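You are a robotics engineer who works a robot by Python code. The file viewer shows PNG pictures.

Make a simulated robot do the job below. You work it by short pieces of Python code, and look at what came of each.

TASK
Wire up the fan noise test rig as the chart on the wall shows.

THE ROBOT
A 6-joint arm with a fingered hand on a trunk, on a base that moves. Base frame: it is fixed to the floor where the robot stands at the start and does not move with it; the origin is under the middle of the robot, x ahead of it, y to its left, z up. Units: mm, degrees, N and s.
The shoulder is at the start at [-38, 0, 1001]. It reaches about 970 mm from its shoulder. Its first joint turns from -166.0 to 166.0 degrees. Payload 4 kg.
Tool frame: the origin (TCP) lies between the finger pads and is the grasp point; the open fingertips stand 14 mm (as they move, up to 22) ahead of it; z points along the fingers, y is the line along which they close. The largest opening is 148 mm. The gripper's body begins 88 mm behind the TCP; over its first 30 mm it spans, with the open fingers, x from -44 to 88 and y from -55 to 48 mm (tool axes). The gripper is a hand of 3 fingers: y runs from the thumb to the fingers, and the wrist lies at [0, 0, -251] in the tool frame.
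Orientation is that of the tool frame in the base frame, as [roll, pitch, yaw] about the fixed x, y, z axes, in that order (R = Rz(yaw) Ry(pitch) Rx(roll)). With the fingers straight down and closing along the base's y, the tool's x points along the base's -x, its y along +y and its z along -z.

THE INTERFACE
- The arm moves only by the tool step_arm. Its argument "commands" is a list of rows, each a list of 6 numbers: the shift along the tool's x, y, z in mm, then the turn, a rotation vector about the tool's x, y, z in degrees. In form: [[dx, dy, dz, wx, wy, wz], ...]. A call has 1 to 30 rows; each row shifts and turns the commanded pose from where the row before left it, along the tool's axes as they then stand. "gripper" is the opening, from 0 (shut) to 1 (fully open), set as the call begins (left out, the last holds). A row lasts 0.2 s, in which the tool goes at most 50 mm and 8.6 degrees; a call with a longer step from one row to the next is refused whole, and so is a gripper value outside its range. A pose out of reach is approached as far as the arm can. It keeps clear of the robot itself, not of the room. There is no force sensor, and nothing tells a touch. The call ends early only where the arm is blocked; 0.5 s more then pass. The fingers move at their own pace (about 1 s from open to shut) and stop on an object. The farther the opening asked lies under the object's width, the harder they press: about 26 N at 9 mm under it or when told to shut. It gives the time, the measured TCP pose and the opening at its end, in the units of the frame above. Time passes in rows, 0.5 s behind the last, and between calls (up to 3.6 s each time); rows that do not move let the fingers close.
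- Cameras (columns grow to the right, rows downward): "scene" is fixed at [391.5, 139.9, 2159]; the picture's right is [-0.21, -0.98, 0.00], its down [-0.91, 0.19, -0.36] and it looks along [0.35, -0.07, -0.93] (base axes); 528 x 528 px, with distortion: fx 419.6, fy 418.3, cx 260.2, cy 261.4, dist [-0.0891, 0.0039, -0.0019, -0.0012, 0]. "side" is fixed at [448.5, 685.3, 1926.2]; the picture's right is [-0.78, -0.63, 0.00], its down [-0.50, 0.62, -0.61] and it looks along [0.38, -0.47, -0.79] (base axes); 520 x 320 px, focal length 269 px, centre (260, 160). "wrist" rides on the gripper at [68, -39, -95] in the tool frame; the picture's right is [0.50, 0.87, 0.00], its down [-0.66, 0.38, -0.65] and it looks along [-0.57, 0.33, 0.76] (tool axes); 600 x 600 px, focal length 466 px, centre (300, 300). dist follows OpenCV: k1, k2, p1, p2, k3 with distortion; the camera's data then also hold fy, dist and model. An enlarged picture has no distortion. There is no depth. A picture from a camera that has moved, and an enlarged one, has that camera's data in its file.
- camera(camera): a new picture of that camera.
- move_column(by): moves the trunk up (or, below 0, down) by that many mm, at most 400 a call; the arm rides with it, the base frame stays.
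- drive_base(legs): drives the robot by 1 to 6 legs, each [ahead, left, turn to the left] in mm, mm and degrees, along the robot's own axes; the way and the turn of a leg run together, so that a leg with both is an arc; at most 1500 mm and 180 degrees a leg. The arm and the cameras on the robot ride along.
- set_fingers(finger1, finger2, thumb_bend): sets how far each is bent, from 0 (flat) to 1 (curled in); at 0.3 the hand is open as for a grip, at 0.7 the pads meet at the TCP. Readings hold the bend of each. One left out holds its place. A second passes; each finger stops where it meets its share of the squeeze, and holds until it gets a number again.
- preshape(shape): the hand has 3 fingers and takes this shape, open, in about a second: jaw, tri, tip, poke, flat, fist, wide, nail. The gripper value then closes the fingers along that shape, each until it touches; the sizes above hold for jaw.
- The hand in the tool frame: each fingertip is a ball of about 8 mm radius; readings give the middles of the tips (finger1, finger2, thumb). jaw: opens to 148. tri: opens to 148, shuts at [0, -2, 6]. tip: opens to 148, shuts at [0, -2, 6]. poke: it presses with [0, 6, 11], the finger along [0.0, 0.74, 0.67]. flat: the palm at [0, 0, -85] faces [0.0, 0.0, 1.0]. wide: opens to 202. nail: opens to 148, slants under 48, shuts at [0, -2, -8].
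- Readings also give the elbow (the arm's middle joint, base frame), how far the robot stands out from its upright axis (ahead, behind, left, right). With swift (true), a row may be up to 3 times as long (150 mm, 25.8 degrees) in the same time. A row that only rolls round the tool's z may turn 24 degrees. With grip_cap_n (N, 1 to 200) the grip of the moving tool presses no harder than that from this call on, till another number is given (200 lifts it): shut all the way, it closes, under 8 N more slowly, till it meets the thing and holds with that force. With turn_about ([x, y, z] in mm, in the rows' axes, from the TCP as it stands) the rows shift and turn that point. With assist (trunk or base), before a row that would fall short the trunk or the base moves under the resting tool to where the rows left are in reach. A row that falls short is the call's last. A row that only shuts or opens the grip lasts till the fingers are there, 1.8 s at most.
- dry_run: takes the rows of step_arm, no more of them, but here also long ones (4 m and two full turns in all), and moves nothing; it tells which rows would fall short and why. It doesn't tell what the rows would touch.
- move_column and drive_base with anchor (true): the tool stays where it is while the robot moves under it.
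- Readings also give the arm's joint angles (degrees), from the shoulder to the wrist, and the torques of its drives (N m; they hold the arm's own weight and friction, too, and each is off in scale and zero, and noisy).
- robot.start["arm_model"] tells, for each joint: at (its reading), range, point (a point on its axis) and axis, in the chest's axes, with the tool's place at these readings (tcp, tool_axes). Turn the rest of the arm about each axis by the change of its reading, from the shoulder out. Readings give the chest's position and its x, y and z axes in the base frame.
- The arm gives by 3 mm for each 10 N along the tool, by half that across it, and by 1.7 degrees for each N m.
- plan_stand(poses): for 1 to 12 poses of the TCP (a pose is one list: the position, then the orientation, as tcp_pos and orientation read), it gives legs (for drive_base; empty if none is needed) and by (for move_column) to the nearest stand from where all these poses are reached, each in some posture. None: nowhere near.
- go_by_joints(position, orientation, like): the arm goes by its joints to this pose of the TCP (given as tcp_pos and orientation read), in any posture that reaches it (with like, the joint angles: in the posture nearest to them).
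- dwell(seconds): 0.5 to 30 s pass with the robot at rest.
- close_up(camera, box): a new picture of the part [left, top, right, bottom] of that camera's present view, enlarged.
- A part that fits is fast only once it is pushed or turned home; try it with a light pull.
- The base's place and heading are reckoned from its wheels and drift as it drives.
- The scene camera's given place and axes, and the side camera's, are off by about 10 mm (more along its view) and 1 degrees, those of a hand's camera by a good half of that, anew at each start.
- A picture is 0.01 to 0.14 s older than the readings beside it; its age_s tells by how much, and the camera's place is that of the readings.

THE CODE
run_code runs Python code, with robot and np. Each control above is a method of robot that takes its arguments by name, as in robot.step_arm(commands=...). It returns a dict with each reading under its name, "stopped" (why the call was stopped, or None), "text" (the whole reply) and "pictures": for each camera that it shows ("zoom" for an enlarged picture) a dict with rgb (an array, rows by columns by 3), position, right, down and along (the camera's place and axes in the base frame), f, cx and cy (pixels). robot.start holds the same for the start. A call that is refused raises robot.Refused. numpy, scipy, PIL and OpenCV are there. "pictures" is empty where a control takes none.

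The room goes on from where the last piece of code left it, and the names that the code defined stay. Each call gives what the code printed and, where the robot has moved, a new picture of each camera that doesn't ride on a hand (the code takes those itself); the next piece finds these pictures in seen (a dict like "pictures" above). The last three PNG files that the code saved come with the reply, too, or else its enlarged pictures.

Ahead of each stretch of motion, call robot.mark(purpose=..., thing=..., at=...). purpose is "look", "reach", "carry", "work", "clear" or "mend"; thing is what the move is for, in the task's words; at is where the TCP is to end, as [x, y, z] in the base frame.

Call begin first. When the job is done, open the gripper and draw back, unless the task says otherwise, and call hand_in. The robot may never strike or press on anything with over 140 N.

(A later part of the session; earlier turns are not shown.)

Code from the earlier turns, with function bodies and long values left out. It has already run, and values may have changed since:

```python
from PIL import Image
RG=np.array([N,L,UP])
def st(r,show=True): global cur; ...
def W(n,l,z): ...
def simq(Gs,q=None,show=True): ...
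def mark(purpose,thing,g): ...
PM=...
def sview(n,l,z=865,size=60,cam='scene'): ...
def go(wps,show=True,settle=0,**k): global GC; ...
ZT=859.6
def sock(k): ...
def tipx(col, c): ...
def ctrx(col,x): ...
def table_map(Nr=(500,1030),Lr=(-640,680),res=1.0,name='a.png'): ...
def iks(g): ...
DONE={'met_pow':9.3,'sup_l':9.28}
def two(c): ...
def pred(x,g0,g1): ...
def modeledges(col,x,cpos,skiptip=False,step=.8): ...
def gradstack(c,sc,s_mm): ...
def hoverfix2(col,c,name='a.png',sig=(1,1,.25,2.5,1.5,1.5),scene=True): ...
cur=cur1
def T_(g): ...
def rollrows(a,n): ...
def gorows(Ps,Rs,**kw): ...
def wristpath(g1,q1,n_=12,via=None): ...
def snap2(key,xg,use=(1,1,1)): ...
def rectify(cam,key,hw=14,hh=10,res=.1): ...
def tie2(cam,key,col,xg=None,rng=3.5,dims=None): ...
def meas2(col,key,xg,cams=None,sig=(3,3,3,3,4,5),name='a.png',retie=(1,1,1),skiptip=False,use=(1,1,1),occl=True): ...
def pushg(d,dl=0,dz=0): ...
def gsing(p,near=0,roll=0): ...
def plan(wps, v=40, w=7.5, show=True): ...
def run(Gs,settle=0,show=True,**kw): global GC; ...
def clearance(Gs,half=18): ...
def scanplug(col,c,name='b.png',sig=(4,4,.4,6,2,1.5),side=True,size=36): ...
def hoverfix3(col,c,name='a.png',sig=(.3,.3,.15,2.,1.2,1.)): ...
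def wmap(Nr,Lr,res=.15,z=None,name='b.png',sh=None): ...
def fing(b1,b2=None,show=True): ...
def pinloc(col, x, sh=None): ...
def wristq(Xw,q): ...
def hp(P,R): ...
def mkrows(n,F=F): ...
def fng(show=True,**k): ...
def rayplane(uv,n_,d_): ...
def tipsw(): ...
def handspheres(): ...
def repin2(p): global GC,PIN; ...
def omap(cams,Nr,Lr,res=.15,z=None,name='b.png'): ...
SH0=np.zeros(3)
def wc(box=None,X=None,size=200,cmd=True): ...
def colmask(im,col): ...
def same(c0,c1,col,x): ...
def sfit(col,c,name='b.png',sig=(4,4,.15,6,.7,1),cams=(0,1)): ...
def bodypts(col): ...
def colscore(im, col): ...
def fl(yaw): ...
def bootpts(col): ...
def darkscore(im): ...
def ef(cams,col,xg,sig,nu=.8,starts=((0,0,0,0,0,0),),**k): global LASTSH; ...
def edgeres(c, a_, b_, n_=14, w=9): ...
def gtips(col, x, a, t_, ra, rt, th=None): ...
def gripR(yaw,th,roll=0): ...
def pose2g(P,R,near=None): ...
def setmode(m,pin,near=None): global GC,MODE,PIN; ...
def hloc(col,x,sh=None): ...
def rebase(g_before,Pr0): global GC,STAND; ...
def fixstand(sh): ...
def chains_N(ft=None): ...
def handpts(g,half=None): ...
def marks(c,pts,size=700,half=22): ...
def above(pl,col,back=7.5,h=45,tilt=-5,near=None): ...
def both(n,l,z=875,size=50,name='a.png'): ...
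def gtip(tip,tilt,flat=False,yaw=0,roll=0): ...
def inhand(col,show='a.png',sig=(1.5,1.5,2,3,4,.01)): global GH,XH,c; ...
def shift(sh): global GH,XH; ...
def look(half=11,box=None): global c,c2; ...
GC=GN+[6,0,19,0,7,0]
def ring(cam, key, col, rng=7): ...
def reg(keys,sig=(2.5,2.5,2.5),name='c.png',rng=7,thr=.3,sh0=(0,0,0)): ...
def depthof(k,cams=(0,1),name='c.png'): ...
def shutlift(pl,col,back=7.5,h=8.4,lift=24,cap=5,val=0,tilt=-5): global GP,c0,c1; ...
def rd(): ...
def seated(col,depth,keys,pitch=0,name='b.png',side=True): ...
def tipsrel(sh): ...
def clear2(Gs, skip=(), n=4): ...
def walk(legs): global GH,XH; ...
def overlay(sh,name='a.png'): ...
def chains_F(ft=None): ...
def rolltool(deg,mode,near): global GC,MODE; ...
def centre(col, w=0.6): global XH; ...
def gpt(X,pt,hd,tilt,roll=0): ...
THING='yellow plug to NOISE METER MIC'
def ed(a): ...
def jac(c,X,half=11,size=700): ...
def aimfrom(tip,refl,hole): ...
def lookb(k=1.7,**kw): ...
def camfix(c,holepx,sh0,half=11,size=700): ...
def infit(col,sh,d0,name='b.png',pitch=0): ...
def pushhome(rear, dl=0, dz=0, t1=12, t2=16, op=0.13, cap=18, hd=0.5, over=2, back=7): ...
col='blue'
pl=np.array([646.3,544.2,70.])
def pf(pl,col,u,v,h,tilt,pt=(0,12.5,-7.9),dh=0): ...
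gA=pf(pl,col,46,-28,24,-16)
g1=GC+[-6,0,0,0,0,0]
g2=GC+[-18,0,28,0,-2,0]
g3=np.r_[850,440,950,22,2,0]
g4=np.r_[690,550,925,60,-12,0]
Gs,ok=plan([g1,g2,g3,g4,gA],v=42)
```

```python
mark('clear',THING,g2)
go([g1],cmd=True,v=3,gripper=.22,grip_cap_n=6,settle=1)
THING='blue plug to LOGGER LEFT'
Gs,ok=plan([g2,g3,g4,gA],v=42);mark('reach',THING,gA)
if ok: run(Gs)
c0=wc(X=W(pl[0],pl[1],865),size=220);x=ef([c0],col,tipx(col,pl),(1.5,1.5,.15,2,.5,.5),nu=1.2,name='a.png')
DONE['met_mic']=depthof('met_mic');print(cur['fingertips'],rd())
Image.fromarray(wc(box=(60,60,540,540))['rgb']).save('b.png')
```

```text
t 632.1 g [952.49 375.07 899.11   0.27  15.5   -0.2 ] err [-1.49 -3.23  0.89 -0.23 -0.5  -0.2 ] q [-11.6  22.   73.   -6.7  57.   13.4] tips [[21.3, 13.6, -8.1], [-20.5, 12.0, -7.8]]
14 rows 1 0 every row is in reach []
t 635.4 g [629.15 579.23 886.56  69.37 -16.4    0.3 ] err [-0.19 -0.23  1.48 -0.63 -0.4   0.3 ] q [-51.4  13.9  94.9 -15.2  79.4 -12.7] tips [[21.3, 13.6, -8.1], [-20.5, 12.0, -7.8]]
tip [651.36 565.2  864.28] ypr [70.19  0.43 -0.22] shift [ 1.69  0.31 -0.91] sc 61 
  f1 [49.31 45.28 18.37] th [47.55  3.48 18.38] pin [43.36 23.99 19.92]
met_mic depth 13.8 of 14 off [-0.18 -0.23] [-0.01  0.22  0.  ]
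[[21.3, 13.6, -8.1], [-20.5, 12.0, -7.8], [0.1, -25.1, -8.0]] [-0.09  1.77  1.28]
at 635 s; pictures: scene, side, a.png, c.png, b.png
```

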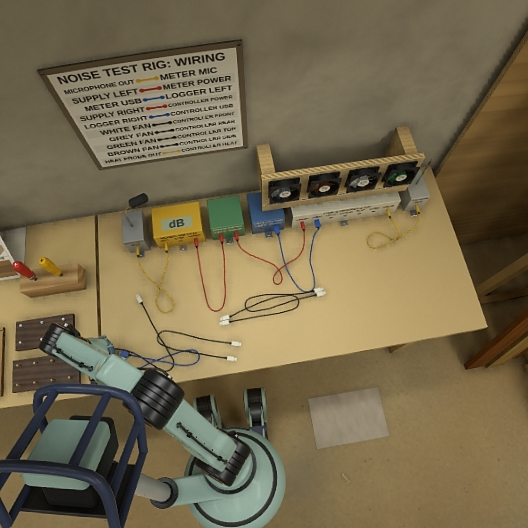

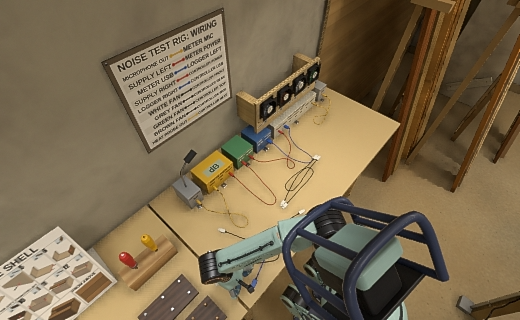

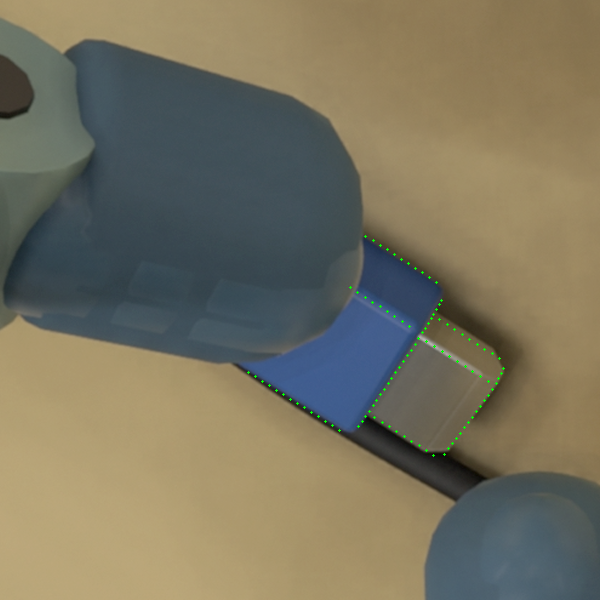

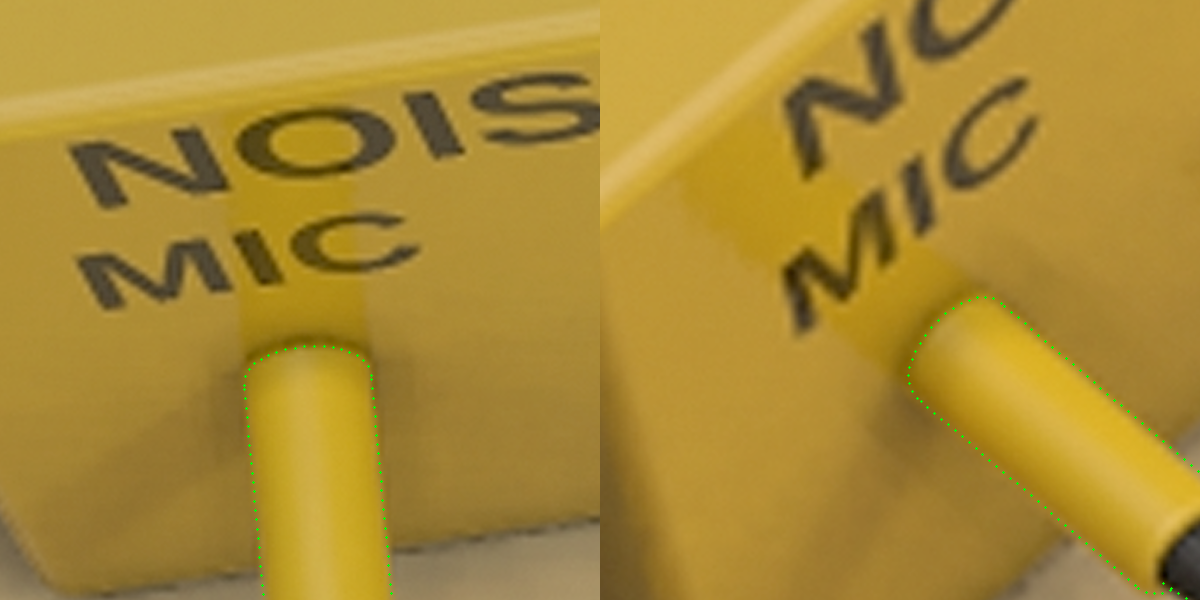

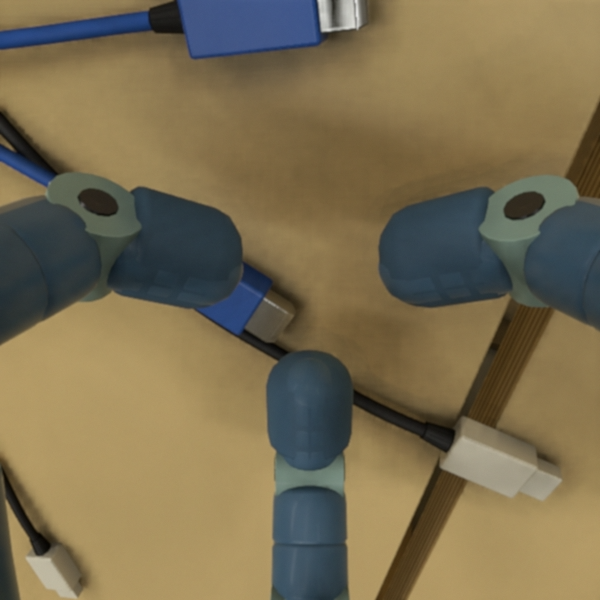

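```python
GC[:3]+=LASTSH+[0,0,.4];pl=ctrx(col,x)
wA=pf(pl,col,47,-26,9.2,-16);wB=pf(pl,col,47,7,9.0,-16);wC=pf(pl,col,16,6,9.0,-15);wD=above(pl,col,6,h=9.4,tilt=-6)
mark('reach',THING,wD)
go([wA+[0,0,4,0,0,0],wA+(wB-wA)*.15,wB+(wA-wB)*.1,wB+(wC-wB)*.15,wC,wD],cmd=True,v=11,w=4)
c0=wc();x=ef([c0],col,tipx(col,pl),(2,2,.15,4,.5,.5),nu=.8,name='a.png');print(rd())
Image.fromarray(wc(box=(60,60,540,540))['rgb']).save('b.png')
```

```text
t 638.0 g [640.33 536.19 870.91  69.97  -6.4    0.1 ] err [-0.74 -0.41  1.91 -0.22 -0.4   0.1 ] q [-44.2   5.  108.  -13.3  63.9 -19.8] tips [[21.3, 13.6, -8.1], [-20.5, 12.0, -7.8]]
tip [653.73 561.74 864.14] ypr [67.51  0.2  -0.23] shift [-0.2   0.54  1.3 ] sc 401 
  f1 [13.84 24.01  5.8 ] th [ 14.17 -17.81   5.5 ] pin [8.76 2.45 6.27]
[-0.64  1.59  1.71]
at 638 s; pictures: scene, side, a.png, b.png
```

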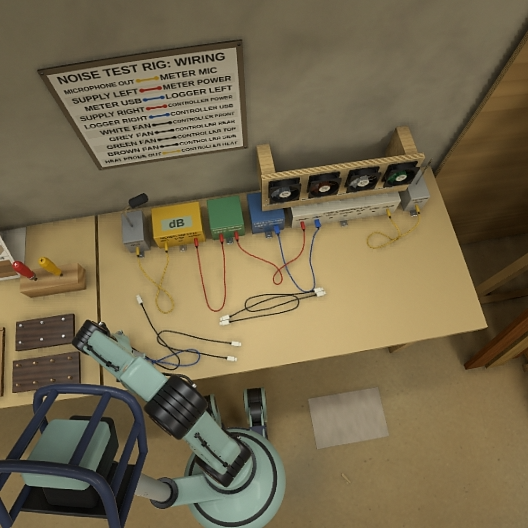

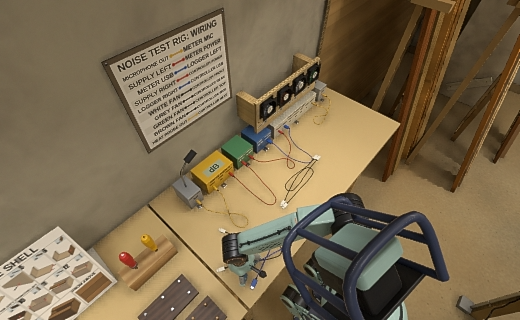

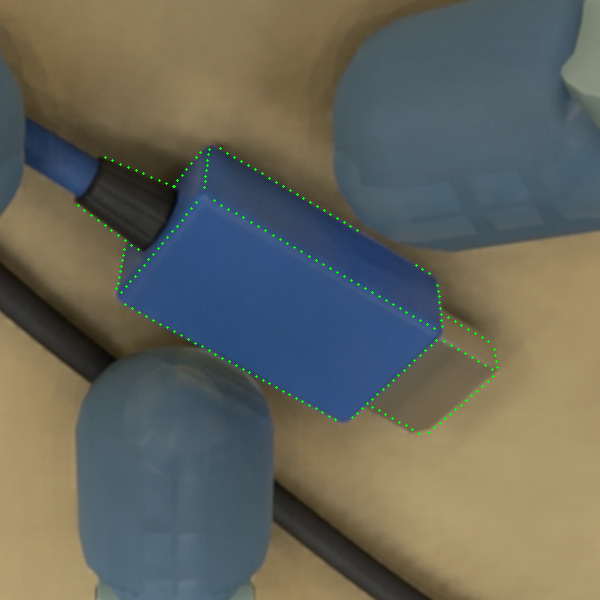

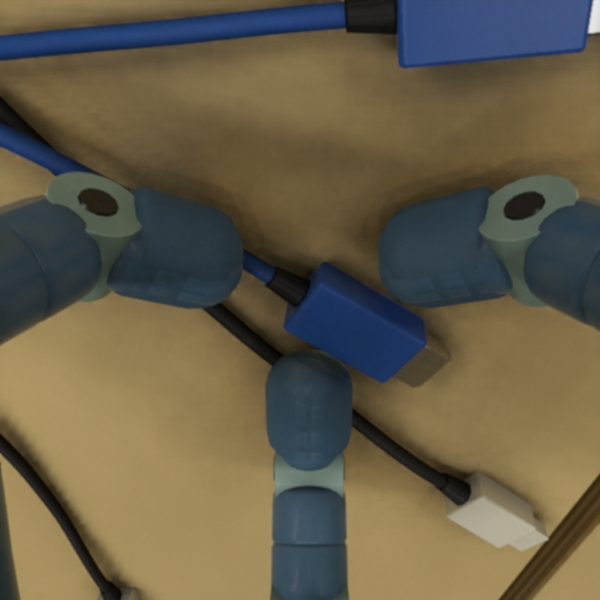

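```python
def backp(c,px,z):
    d=c['along']+c['right']*(px[0]-c['cx'])/c['f']+c['down']*(px[1]-c['cy'])/c['f'];t=(z-c['position'][2])/d[2];return RG@(c['position']+t*d)
cb=wc(box=(60,60,540,540));cb['position']=cb['position']+(LASTSH-SH0)@RG
p2=ctrx(col,x);a=np.radians(p2[2]);ax=np.array([np.cos(a),np.sin(a)]);rt=np.array([np.sin(a),-np.cos(a)])
for px in ((210,308),(275,365),(355,415),(400,452),(445,485)):
    X=backp(cb,px,ZT+1.8);d=X[:2]-p2[:2];print(px,round(d@ax+13.9,1),round(d@rt,1))
```

```text
(210, 308) -14.2 17.9
(275, 365) 7.1 24.2
(355, 415) 33.0 26.7
(400, 452) 51.1 31.2
(445, 485) 69.9 34.7
at 638 s; pictures: 1808_zoom.png
```

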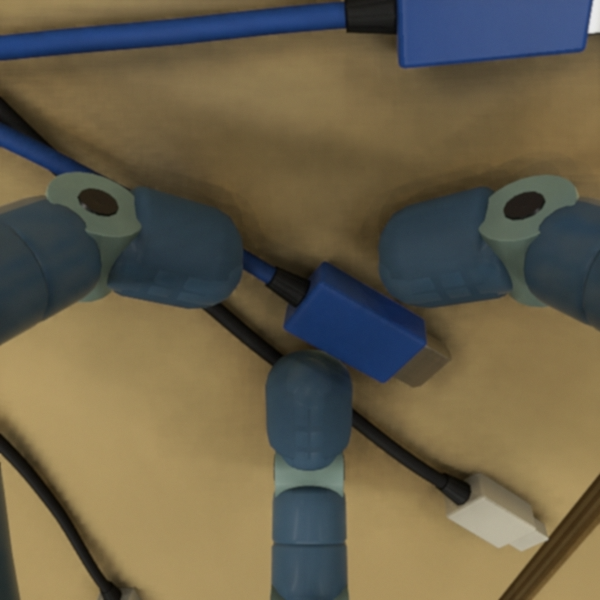

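```python
GC[:3]+=LASTSH;pl=ctrx(col,x)
g=above(pl,col,7,h=8.3,tilt=-5);print(g,GC)
mark('reach',THING,g)
go([np.r_[(GC[:2]*.6+g[:2]*.4),g[2],(GC[3:]+g[3:])/2],g],cmd=True,v=3);GP=GC.copy()
st(robot.step_arm(commands=[[0]*6],gripper=.085,grip_cap_n=6),False);print('shut',cur['time'],cur['fingertips'],cur['width'])
mark('carry',THING,g+[0,0,24,0,0,0]);go([g+[0,0,24,0,0,0]],cmd=True,v=8);c1=wc();print('lifted',cur['fingertips'],cur['width'])
XH=tipx(col,pl);GH=GP.copy()
xp=pred(XH,GH,GC);x=ef([c1],col,xp,(2,2,3,4,8,4),nu=.1,name='a.png',starts=((0,0,0,0,0,0),(1,3,3,0,6,0),(1,3,0,0,0,0)));XH,GH=x.copy(),GC.copy()
Image.fromarray(wc(box=(60,60,540,540))['rgb']).save('b.png')
```

```text
[642.49 534.58 867.9   67.51  -5.     0.  ] [640.86 537.13 870.3   70.19  -6.     0.  ]
t 638.9 g [641.94 533.78 869.99  67.27  -5.2   -0.  ] err [-0.55 -0.8   2.09 -0.24 -0.2  -0.  ] q [-43.5   4.4 108.9 -12.6  62.4 -18. ] tips [[21.3, 13.6, -8.1], [-20.0, 11.6, -9.2]]
shut 640.6 [[14.6, 4.1, -8.4], [-14.4, 6.3, -8.9], [0.6, -13.3, -11.0]] 15.1
t 642.2 g [643.46 534.26 892.06  67.17  -5.4    0.2 ] err [ 0.97 -0.31  0.16 -0.34 -0.4   0.2 ] q [-43.9   3.  106.7 -12.1  66.1 -18.5] tips [[14.4, 7.9, -7.1], [-13.7, 6.9, -7.6]]
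lifted [[14.4, 7.9, -7.1], [-13.7, 6.9, -7.6], [0.2, -13.5, -8.0]] 12.9
tip [656.46 563.73 889.41] ypr [66.88  8.85  0.14] shift [-0.    0.01  0.03] sc 275 
  f1 [ 4.9  15.83  6.48] th [  4.35 -12.27   7.22] pin [4.88 1.43 7.46]
at 642 s; pictures: scene, side, a.png, b.png
```

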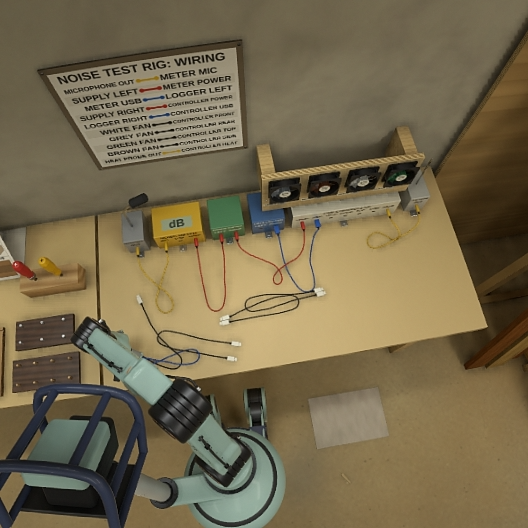

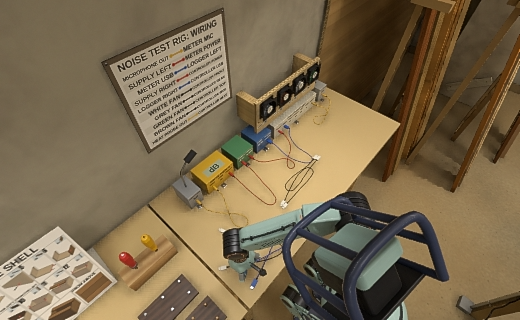

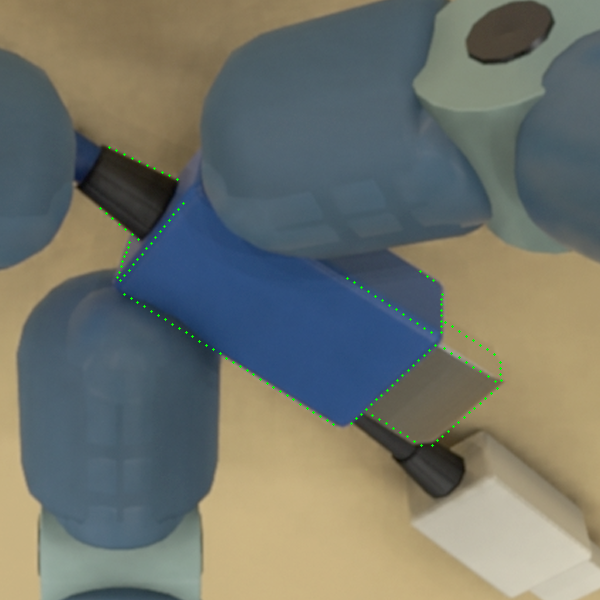

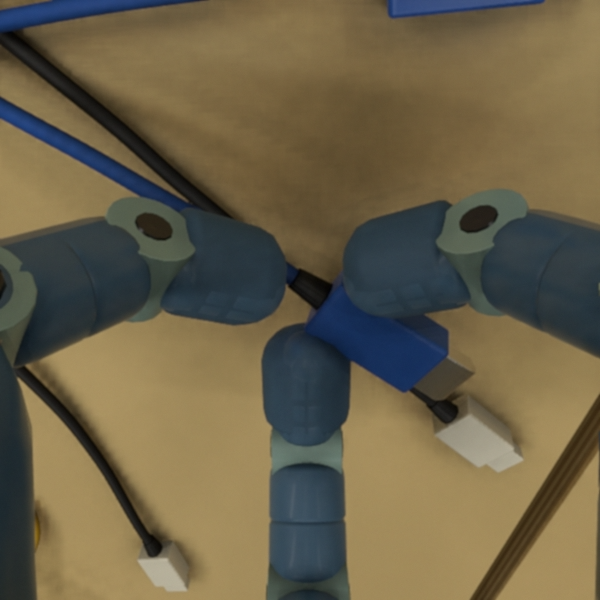

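```python
w1=np.r_[665,505,980,58,5,0];w2=np.r_[715,450,1100,38,25,0];w3=np.r_[765,400,1270,15,50,0];w4=np.r_[780,370,1412,8,64,0]
Gs,ok=plan([w1,w2,w3,w4],v=30,w=6);simq(Gs)
Gs,ok=plan([w1,w2],v=28,w=6);mark('carry',THING,w2)
if ok: run(Gs)
x=inhand(col,sig=(1.5,1.5,2,3,5,3));print(cur['fingertips'])
t=table_map((520,900),(150,680),0.5,'b.png')
```

```text
21 rows 1 0 every row is in reach []
n 21 end q [-29. -19.  64. -24.  61.  16.] min [-43. -23.  64. -24.  57. -19.] max [-24.   1. 106.   0.  69.  16.] step [3. 3. 5. 4. 2. 5.] err 0.0
11 rows 1 0 every row is in reach []
t 645.1 g [ 714.02  449.21 1100.08   37.77   24.4     0.2 ] err [-0.98 -0.79  0.08 -0.23 -0.6   0.2 ] q [-26.  -18.3  98.2   0.   64.5 -13.8] tips [[13.4, 6.4, -6.9], [-15.3, 8.0, -6.1]]
tip [ 737.15  467.29 1114.03] ypr [40.67 38.43 -1.18] shift [-0.01  0.   -0.  ] sc 276 
  f1 [ 4.84 14.63  5.56] th [  5.17 -14.11   4.65] pin [5.68 1.2  6.48]
[[13.4, 6.4, -6.9], [-15.3, 8.0, -6.1], [0.2, -13.5, -8.0]]
at 645 s; pictures: scene, side, a.png, b.png
```

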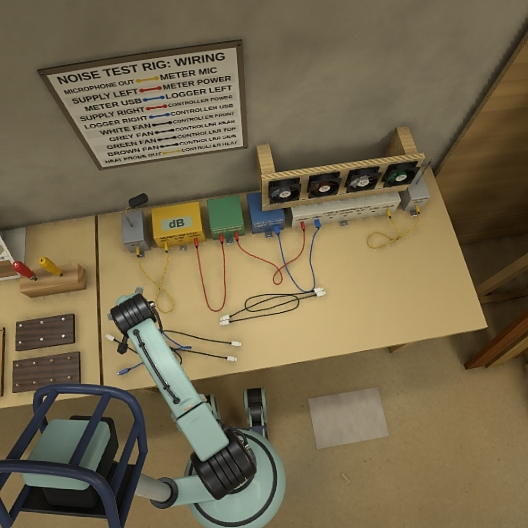

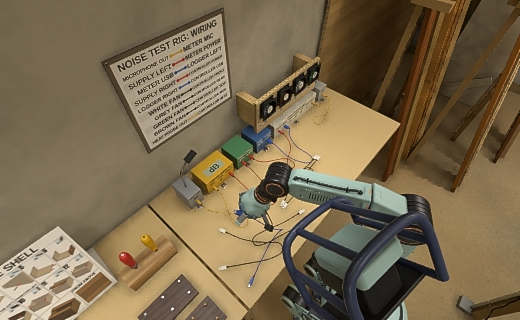

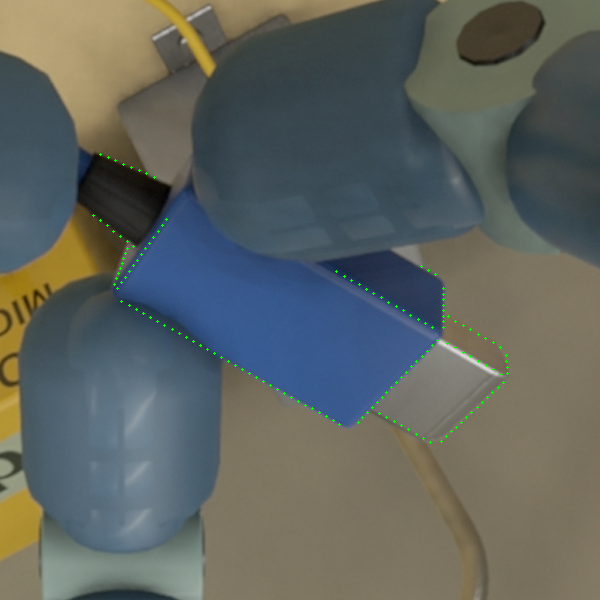

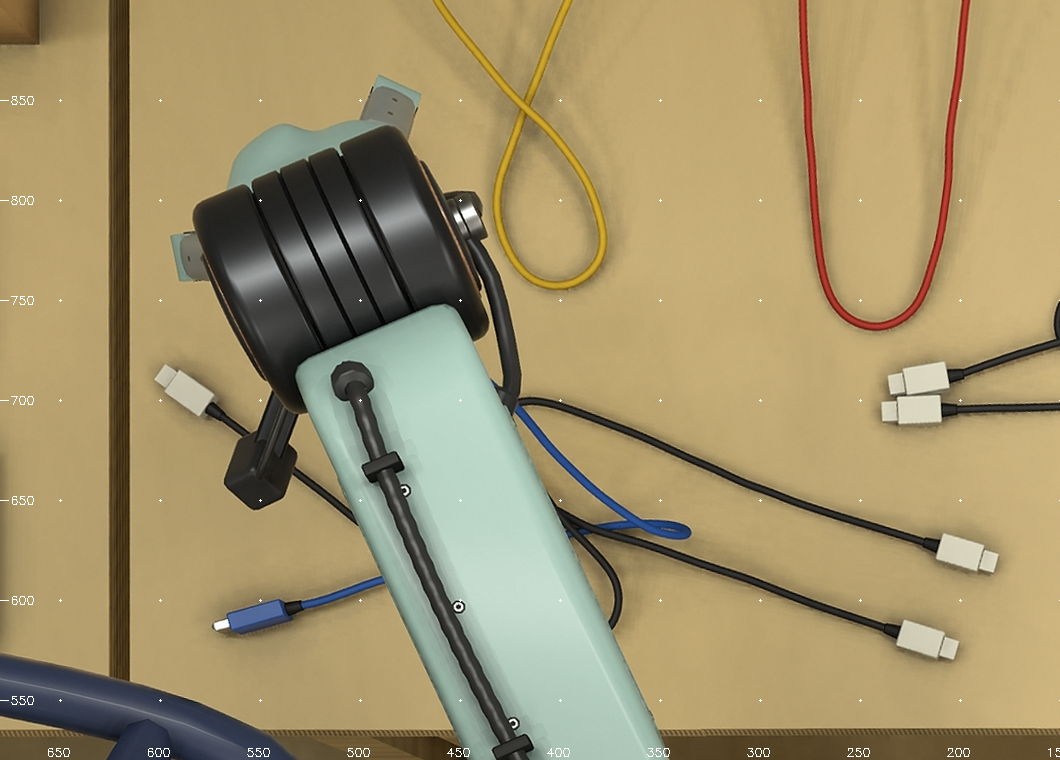

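```python
w3=np.r_[745,395,1270,20,50,0];w4=np.r_[765,365,1415,12,64,0]
Gs,ok=plan([w3,w4],v=28,w=6);mark('carry',THING,w4)
if ok: run(Gs,settle=2)
x=inhand(col,sig=(1.5,1.5,2,3,5,3));print(cur['fingertips'])
t=table_map((520,900),(150,680),0.5,'b.png')
b=sview(700,380,950,130,'side');Image.fromarray(b['rgb']).resize((1200,738)).save('c.png')
```

```text
14 rows 1 0 every row is in reach []
t 648.9 g [ 767.18  365.35 1414.28   11.37   63.5    -0.2 ] err [ 2.18  0.35 -0.72 -0.63 -0.5  -0.2 ] q [-25.3 -20.6  64.2 -16.2  61.3   8.6] tips [[-1.5, -2.5, -19.6], [0.9, 12.5, -14.8]]
tip [ 778.44  365.47 1438.  ] ypr [21.66 78.66 -8.75] shift [0.   0.01 0.02] sc -183 
  f1 [ 4.63  2.18 22.28] th [17.98  4.03 13.78] pin [11.38  3.28  8.49]
[[-1.5, -2.5, -19.6], [0.9, 12.5, -14.8], [0.2, -13.5, -8.0]]
at 650 s; pictures: scene, side, a.png, b.png, c.png
```

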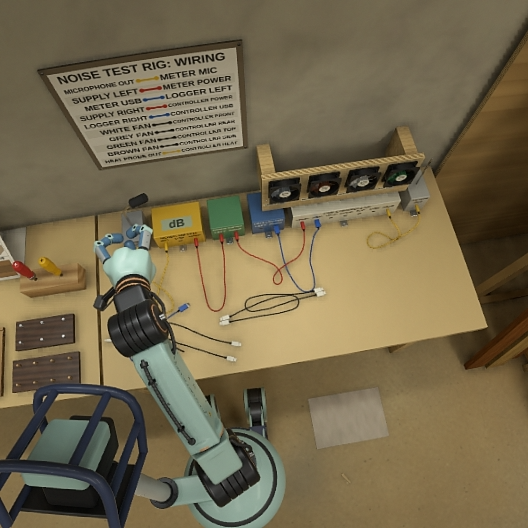

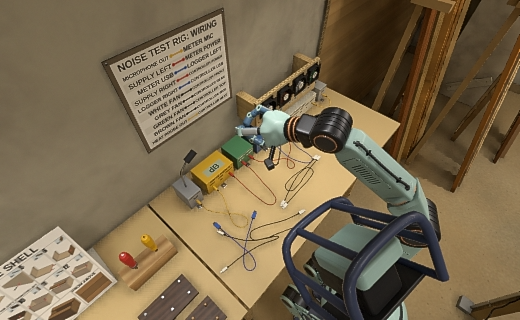

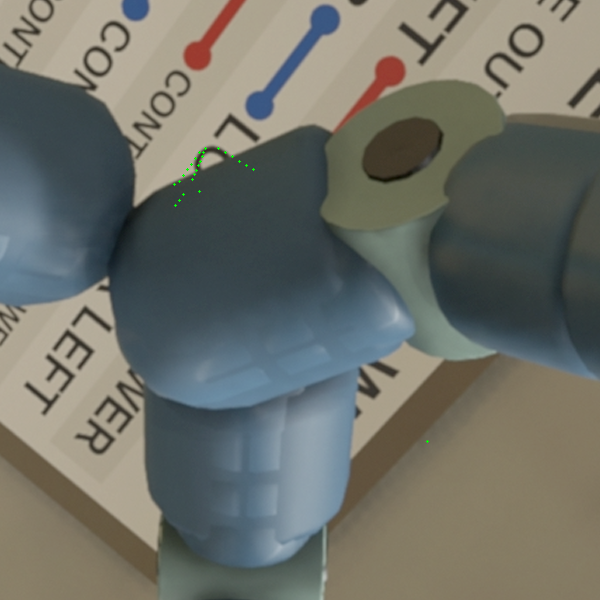

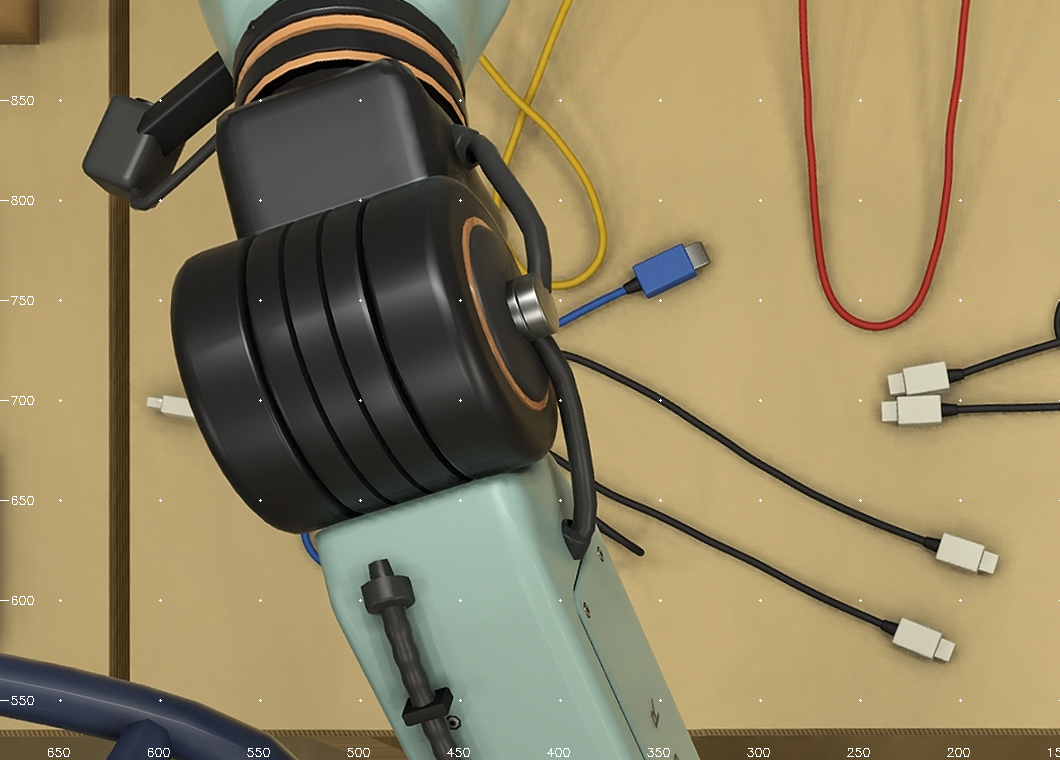

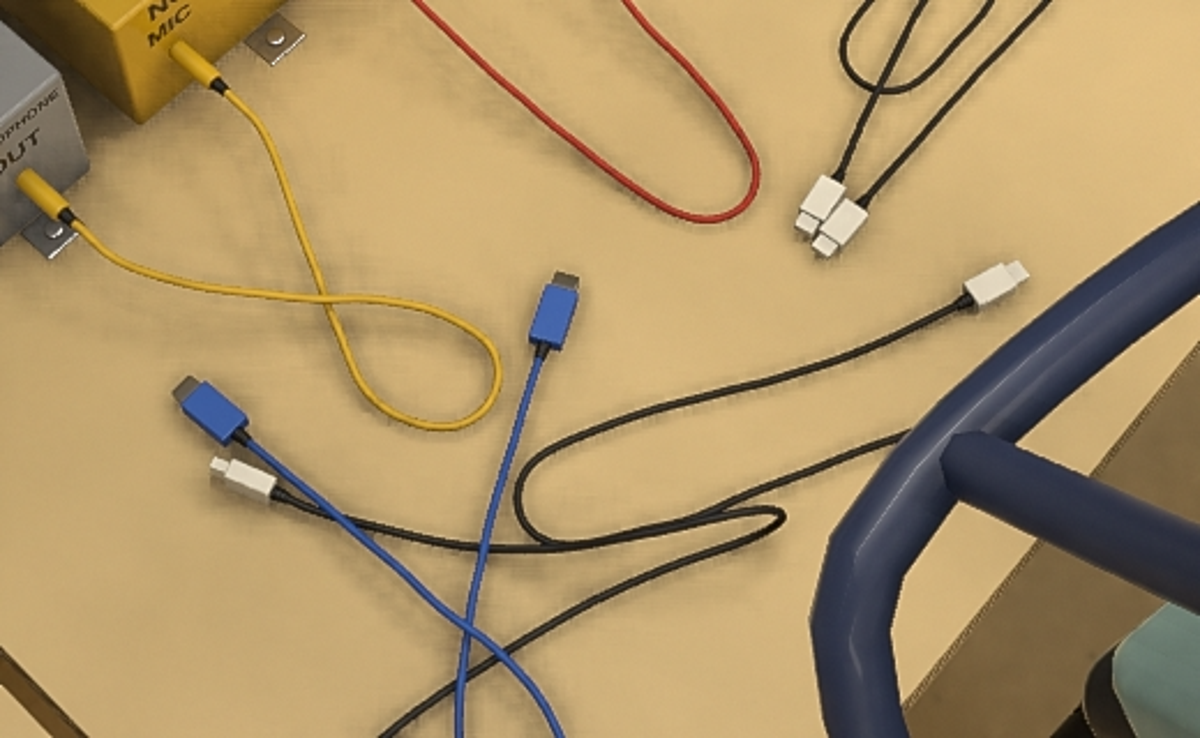

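```python
pl=sfit('blue',(765,347,-62),'b.png')
THING='blue plug to NOISE METER USB'
ga=above(pl,col,7,h=18,tilt=-5);print(ga)
w1=np.r_[765,355,1200,-10,35,0];w2=ga+[0,0,90,8,5,0]
Gs,ok=plan([w1,w2,ga],v=46,w=8);simq(Gs)
```

```text
blue [764.44 347.66 -64.38] z 4.6 [-0.2  1.8]
[761.46 353.88 877.6  -64.38  -5.     0.  ]
16 rows 1 0 every row is in reach []
n 16 end q [-10.   5. 102.   3.  61.  72.] min [-29. -22.  68. -27.  61.  10.] max [-10.   5. 102.   3.  80.  72.] step [3. 3. 5. 5. 6. 7.] err 0.0
at 650 s; pictures: scene, side, b.png
```

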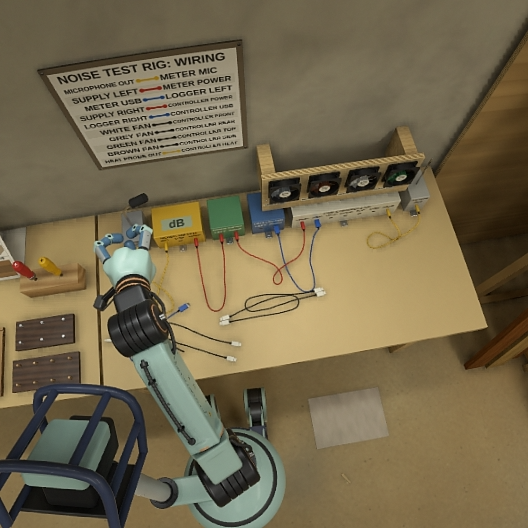

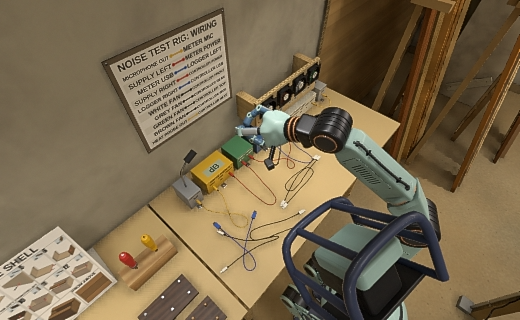

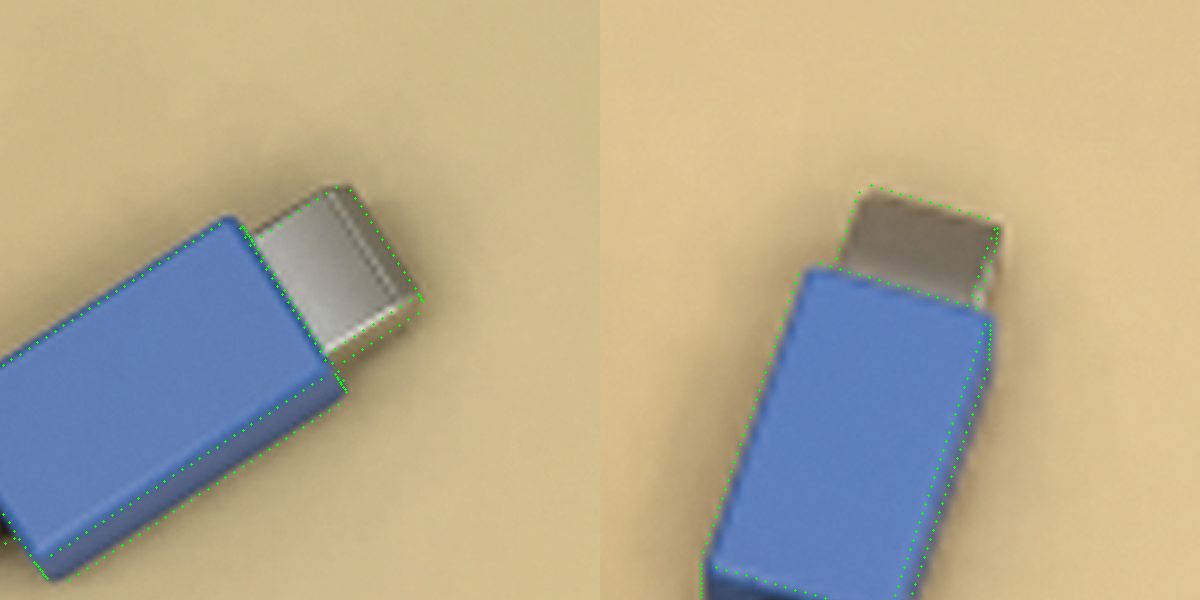

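```python
mark('mend',THING,ga);run(Gs,gripper=.22)
c0=wc();x=ef([c0],col,tipx(col,pl),(2,2,.15,3,.5,.5),nu=1.,name='a.png');print(rd(),cur['fingertips'])
Image.fromarray(wc(box=(60,60,540,540))['rgb']).save('b.png')
t=table_map((520,900),(300,680),0.4,'c.png')
```

```text
t 653.1 g [758.85 350.64 876.92 -64.83  -5.    -0.3 ] err [-2.61 -3.25 -0.68 -0.45  0.   -0.3 ] q [ -9.5   4.6 102.6   2.8  61.5  72.5] tips [[21.1, 11.3, -8.5], [-21.5, 11.9, -8.0]]
tip [773.67 328.56 864.17] ypr [-64.11   0.23  -0.15] shift [ 0.14 -0.2   0.72] sc 302 
  f1 [12.51 21.16 14.47] th [ 12.86 -21.44  13.81] pin [ 8.58  0.08 14.27]
[-2.51 -1.25 -0.88] [[21.1, 11.3, -8.5], [-21.5, 11.9, -8.0], [-0.5, -24.9, -8.0]]
at 653 s; pictures: scene, side, a.png, b.png, c.png
```

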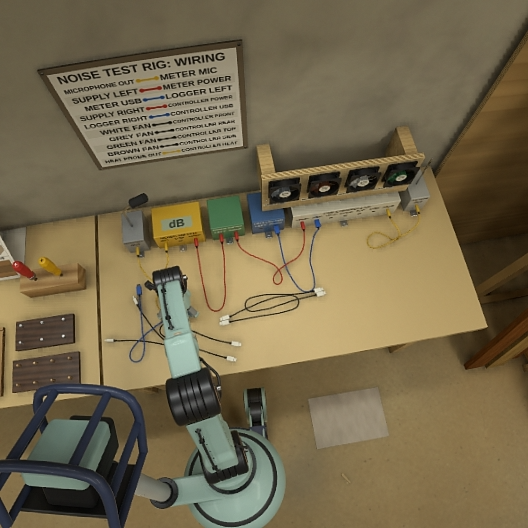

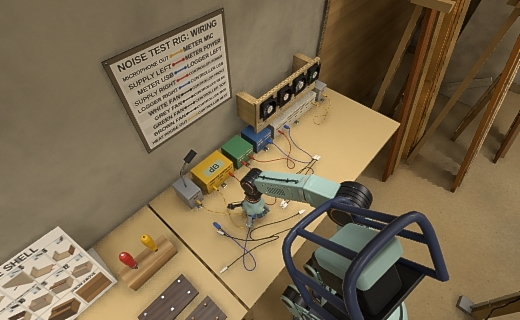

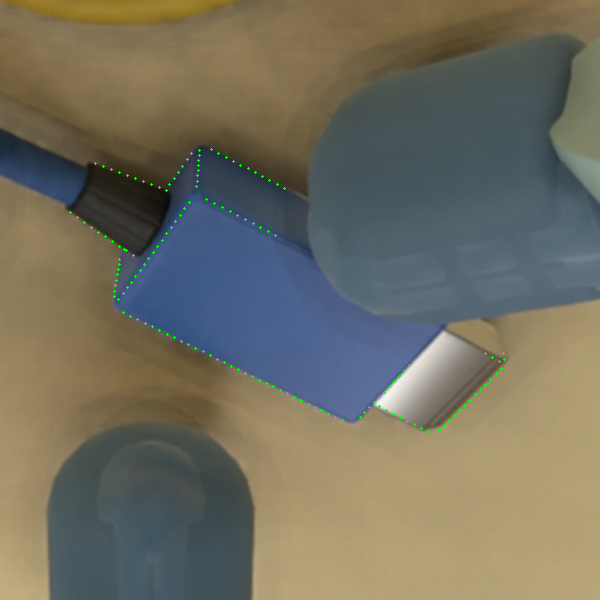

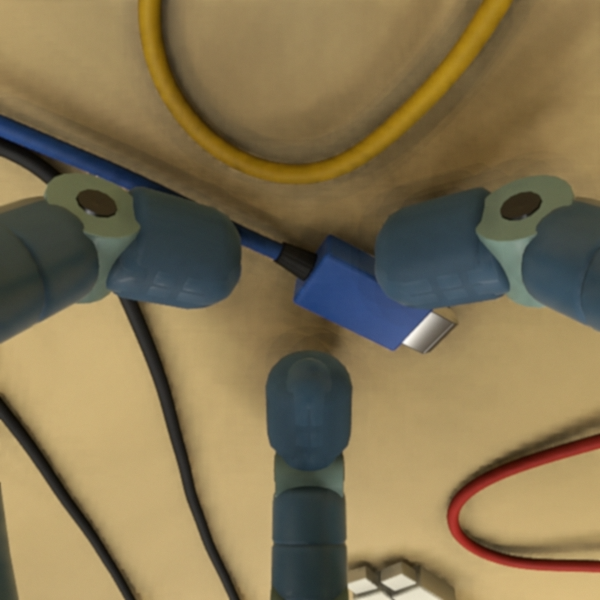

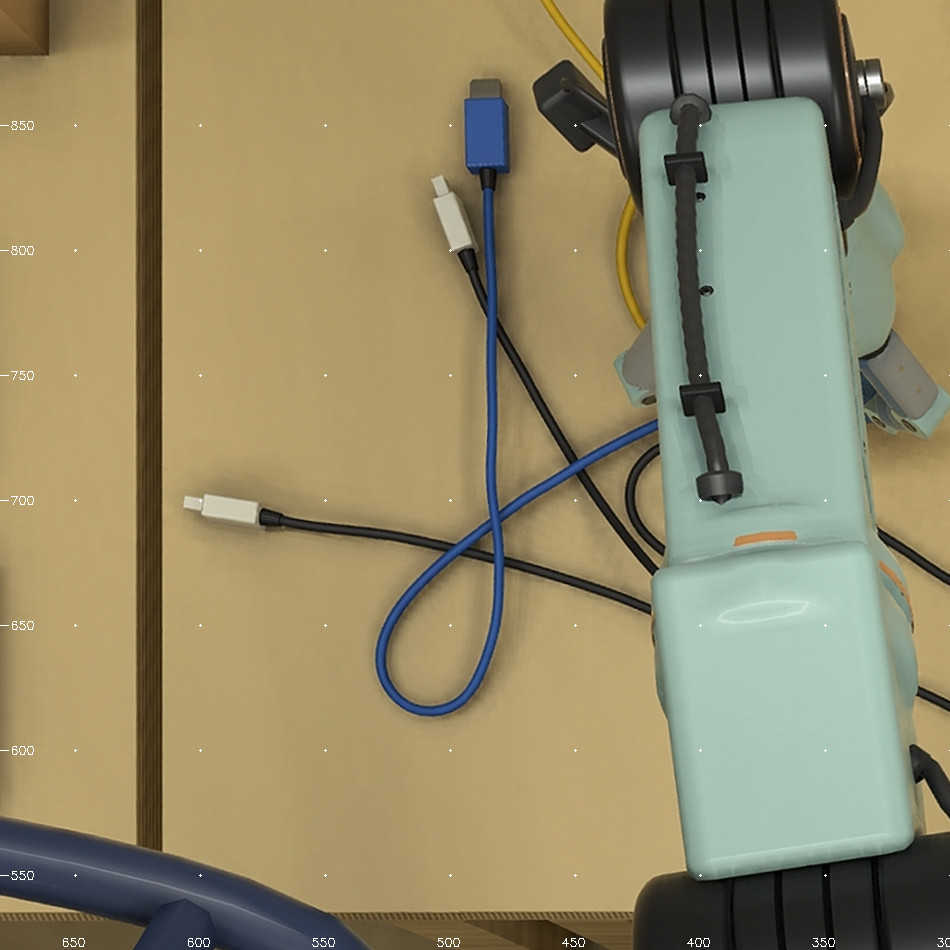

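```python
GC[:3]+=LASTSH;pl=ctrx(col,x)
def liftfit(col,pl,starts=((0,0,0,0,0,0),(0,0,3,0,8,0),(0,0,-3,0,-6,0))):
    global XH,GH
    XH=tipx(col,pl);GH=GP.copy();xp=pred(XH,GH,GC)
    a=np.radians(xp[3]);st_=[np.array(s,float)+np.r_[k*np.cos(a),k*np.sin(a),0,0,0,0] for s in starts for k in (0,3)]
    x=ef([c1],col,xp,(2,2,3,4,8,.01 if PM[col]['rnd'] else 4),nu=.1,name='a.png',starts=st_);XH,GH=x.copy(),GC.copy();return x
mark('reach',THING,above(pl,col,7.5,h=7.8))
shutlift(pl,col,7.5,h=7.8,val=.08,cap=6,tilt=-5);x=liftfit(col,pl)
```

```text
t 653.8 g [757.86 352.51 868.13 -64.73  -4.9   -0.4 ] err [-3.18 -2.04  0.73 -0.63  0.1  -0.4 ] q [ -9.6   5.2 103.5   2.8  60.   72.5] tips [[21.0, 12.0, -9.0], [-21.5, 11.9, -8.0]]
shut 658.1 [[15.2, 6.5, -9.4], [-14.7, 6.5, -8.8], [-0.4, -13.2, -9.8]] 15.6
t 659.6 g [759.08 352.18 889.63 -64.73  -4.9   -0.4 ] err [-1.96 -2.38 -1.77 -0.63  0.1  -0.4 ] q [ -9.8   3.9 101.4   2.7  63.4  72.9] tips [[15.4, 8.5, -6.0], [-13.8, 7.9, -6.4]]
lifted [[15.4, 8.5, -6.0], [-13.8, 7.9, -6.4], [0.0, -13.4, -8.0]] 12.5
tip [775.19 322.89 893.44] ypr [-63.86  16.7   -0.51] shift [-0.    0.02 -0.02] sc 343 
  f1 [ 2.85 16.6   5.9 ] th [  2.32 -12.6    6.27] pin [2.59 1.18 8.01]
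at 660 s; pictures: scene, side, a.png
```

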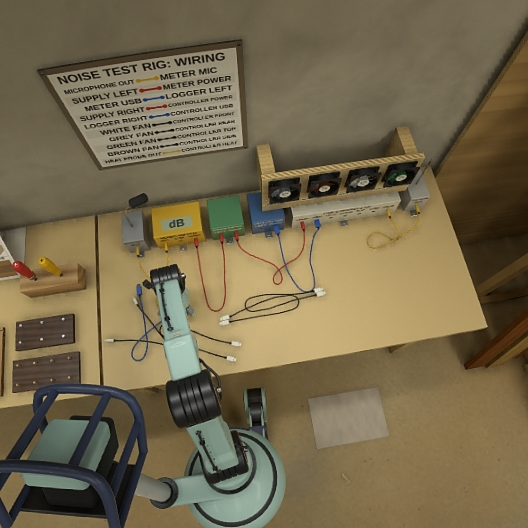

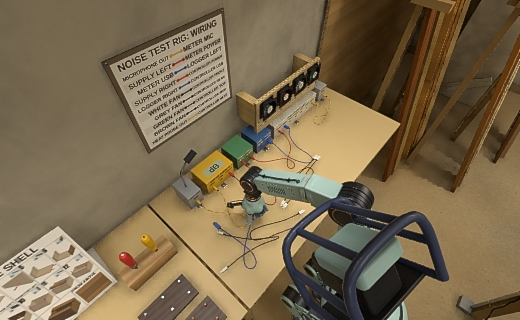

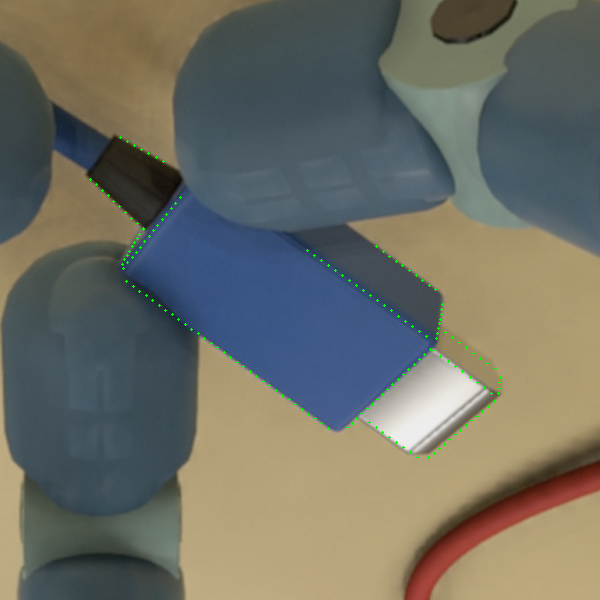

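```python
key='met_usb';s_=sock(key)
for tl in (-6,-3,0,3,6):
    g=gtip(s_+[1,0,0],tl,flat=True);print(tl,g,pred(XH,GH,g)[3:],clear2([g]))
g=gtip(s_+[-14,0,-2],-2,flat=True)
w1=np.r_[800,335,903,-45,-5,0];w2=np.r_[880,330,903,-12,-4,0]
Gs,ok=plan([w1,w2,g],v=18,w=6);mark('carry',THING,g)
if ok: run(Gs)
print(cur['fingertips']);x=inhand(col,sig=(1.5,1.5,2,3,5,3))
sh=reg([key],sh0=rd());print(rd())
t=table_map((520,900),(300,680),0.4,'b.png')
```

```text
-6 [950.72 329.76 898.29  -0.11  -6.     0.49] [-0.   15.71 -0.  ] [(-0.3, 'device', 'f1pip'), (0.5, 'device', 'f2pip'), (2.0, 'met_mic', 'f1dippip'), (3.3, 'met_pow', 'f2dippip')]
-3 [950.84 329.76 896.48  -0.08  -3.     0.49] [ 0.   18.71 -0.  ] [(1.2, 'met_mic', 'f1dippip'), (1.3, 'device', 'f1pip'), (2.0, 'device', 'f2pip'), (2.7, 'met_pow', 'f2dippip')]
0 [951.06 329.76 894.67  -0.05   0.     0.5 ] [-0.   21.71  0.  ] [(0.5, 'met_mic', 'f1dippip'), (2.1, 'met_pow', 'f2dippip'), (2.8, 'device', 'f1pip'), (3.5, 'device', 'f2pip')]
3 [951.37 329.76 892.88  -0.03   3.     0.5 ] [ 0.   24.71 -0.  ] [(-0.2, 'met_mic', 'f1dippip'), (1.5, 'met_pow', 'f2dippip'), (4.3, 'device', 'f1pip'), (5.0, 'device', 'f2pip')]
6 [951.77 329.76 891.11  -0.     6.     0.5 ] [ 0.   27.71  0.  ] [(-0.8, 'met_mic', 'f1dippip'), (1.0, 'met_pow', 'f2dippip'), (5.8, 'device', 'f1pip'), (6.4, 'device', 'f2pip')]
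14 rows 1 0 every row is in reach []
t 662.9 g [933.18 326.36 892.19  -0.53  -2.3    0.3 ] err [-2.72 -3.41 -1.68 -0.46 -0.3  -0.2 ] q [-5.5 31.  56.  -0.7 82.1  5.7] tips [[14.5, 6.9, -7.1], [-15.0, 6.8, -7.7]]
[[14.5, 6.9, -7.1], [-15.0, 6.8, -7.7], [0.0, -13.4, -8.0]]
tip [969.73 328.67 897.98] ypr [ 1.41 19.15 -1.84] shift [ 0.01  0.01 -0.01] sc 266 
  f1 [ 2.65 16.23  7.1 ] th [  1.97 -13.26   6.76] pin [3.14 1.7  7.26]
met_usb [0.  1.5 2.2] 0.92
shift [-1.29 -0.59 -1.07] rot [ 0.   -0.01  0.01] sd [1.68 1.25 1.52] chi 0.5
[-2.62 -1.41 -1.88]
at 663 s; pictures: scene, side, a.png, c.png, b.png
```

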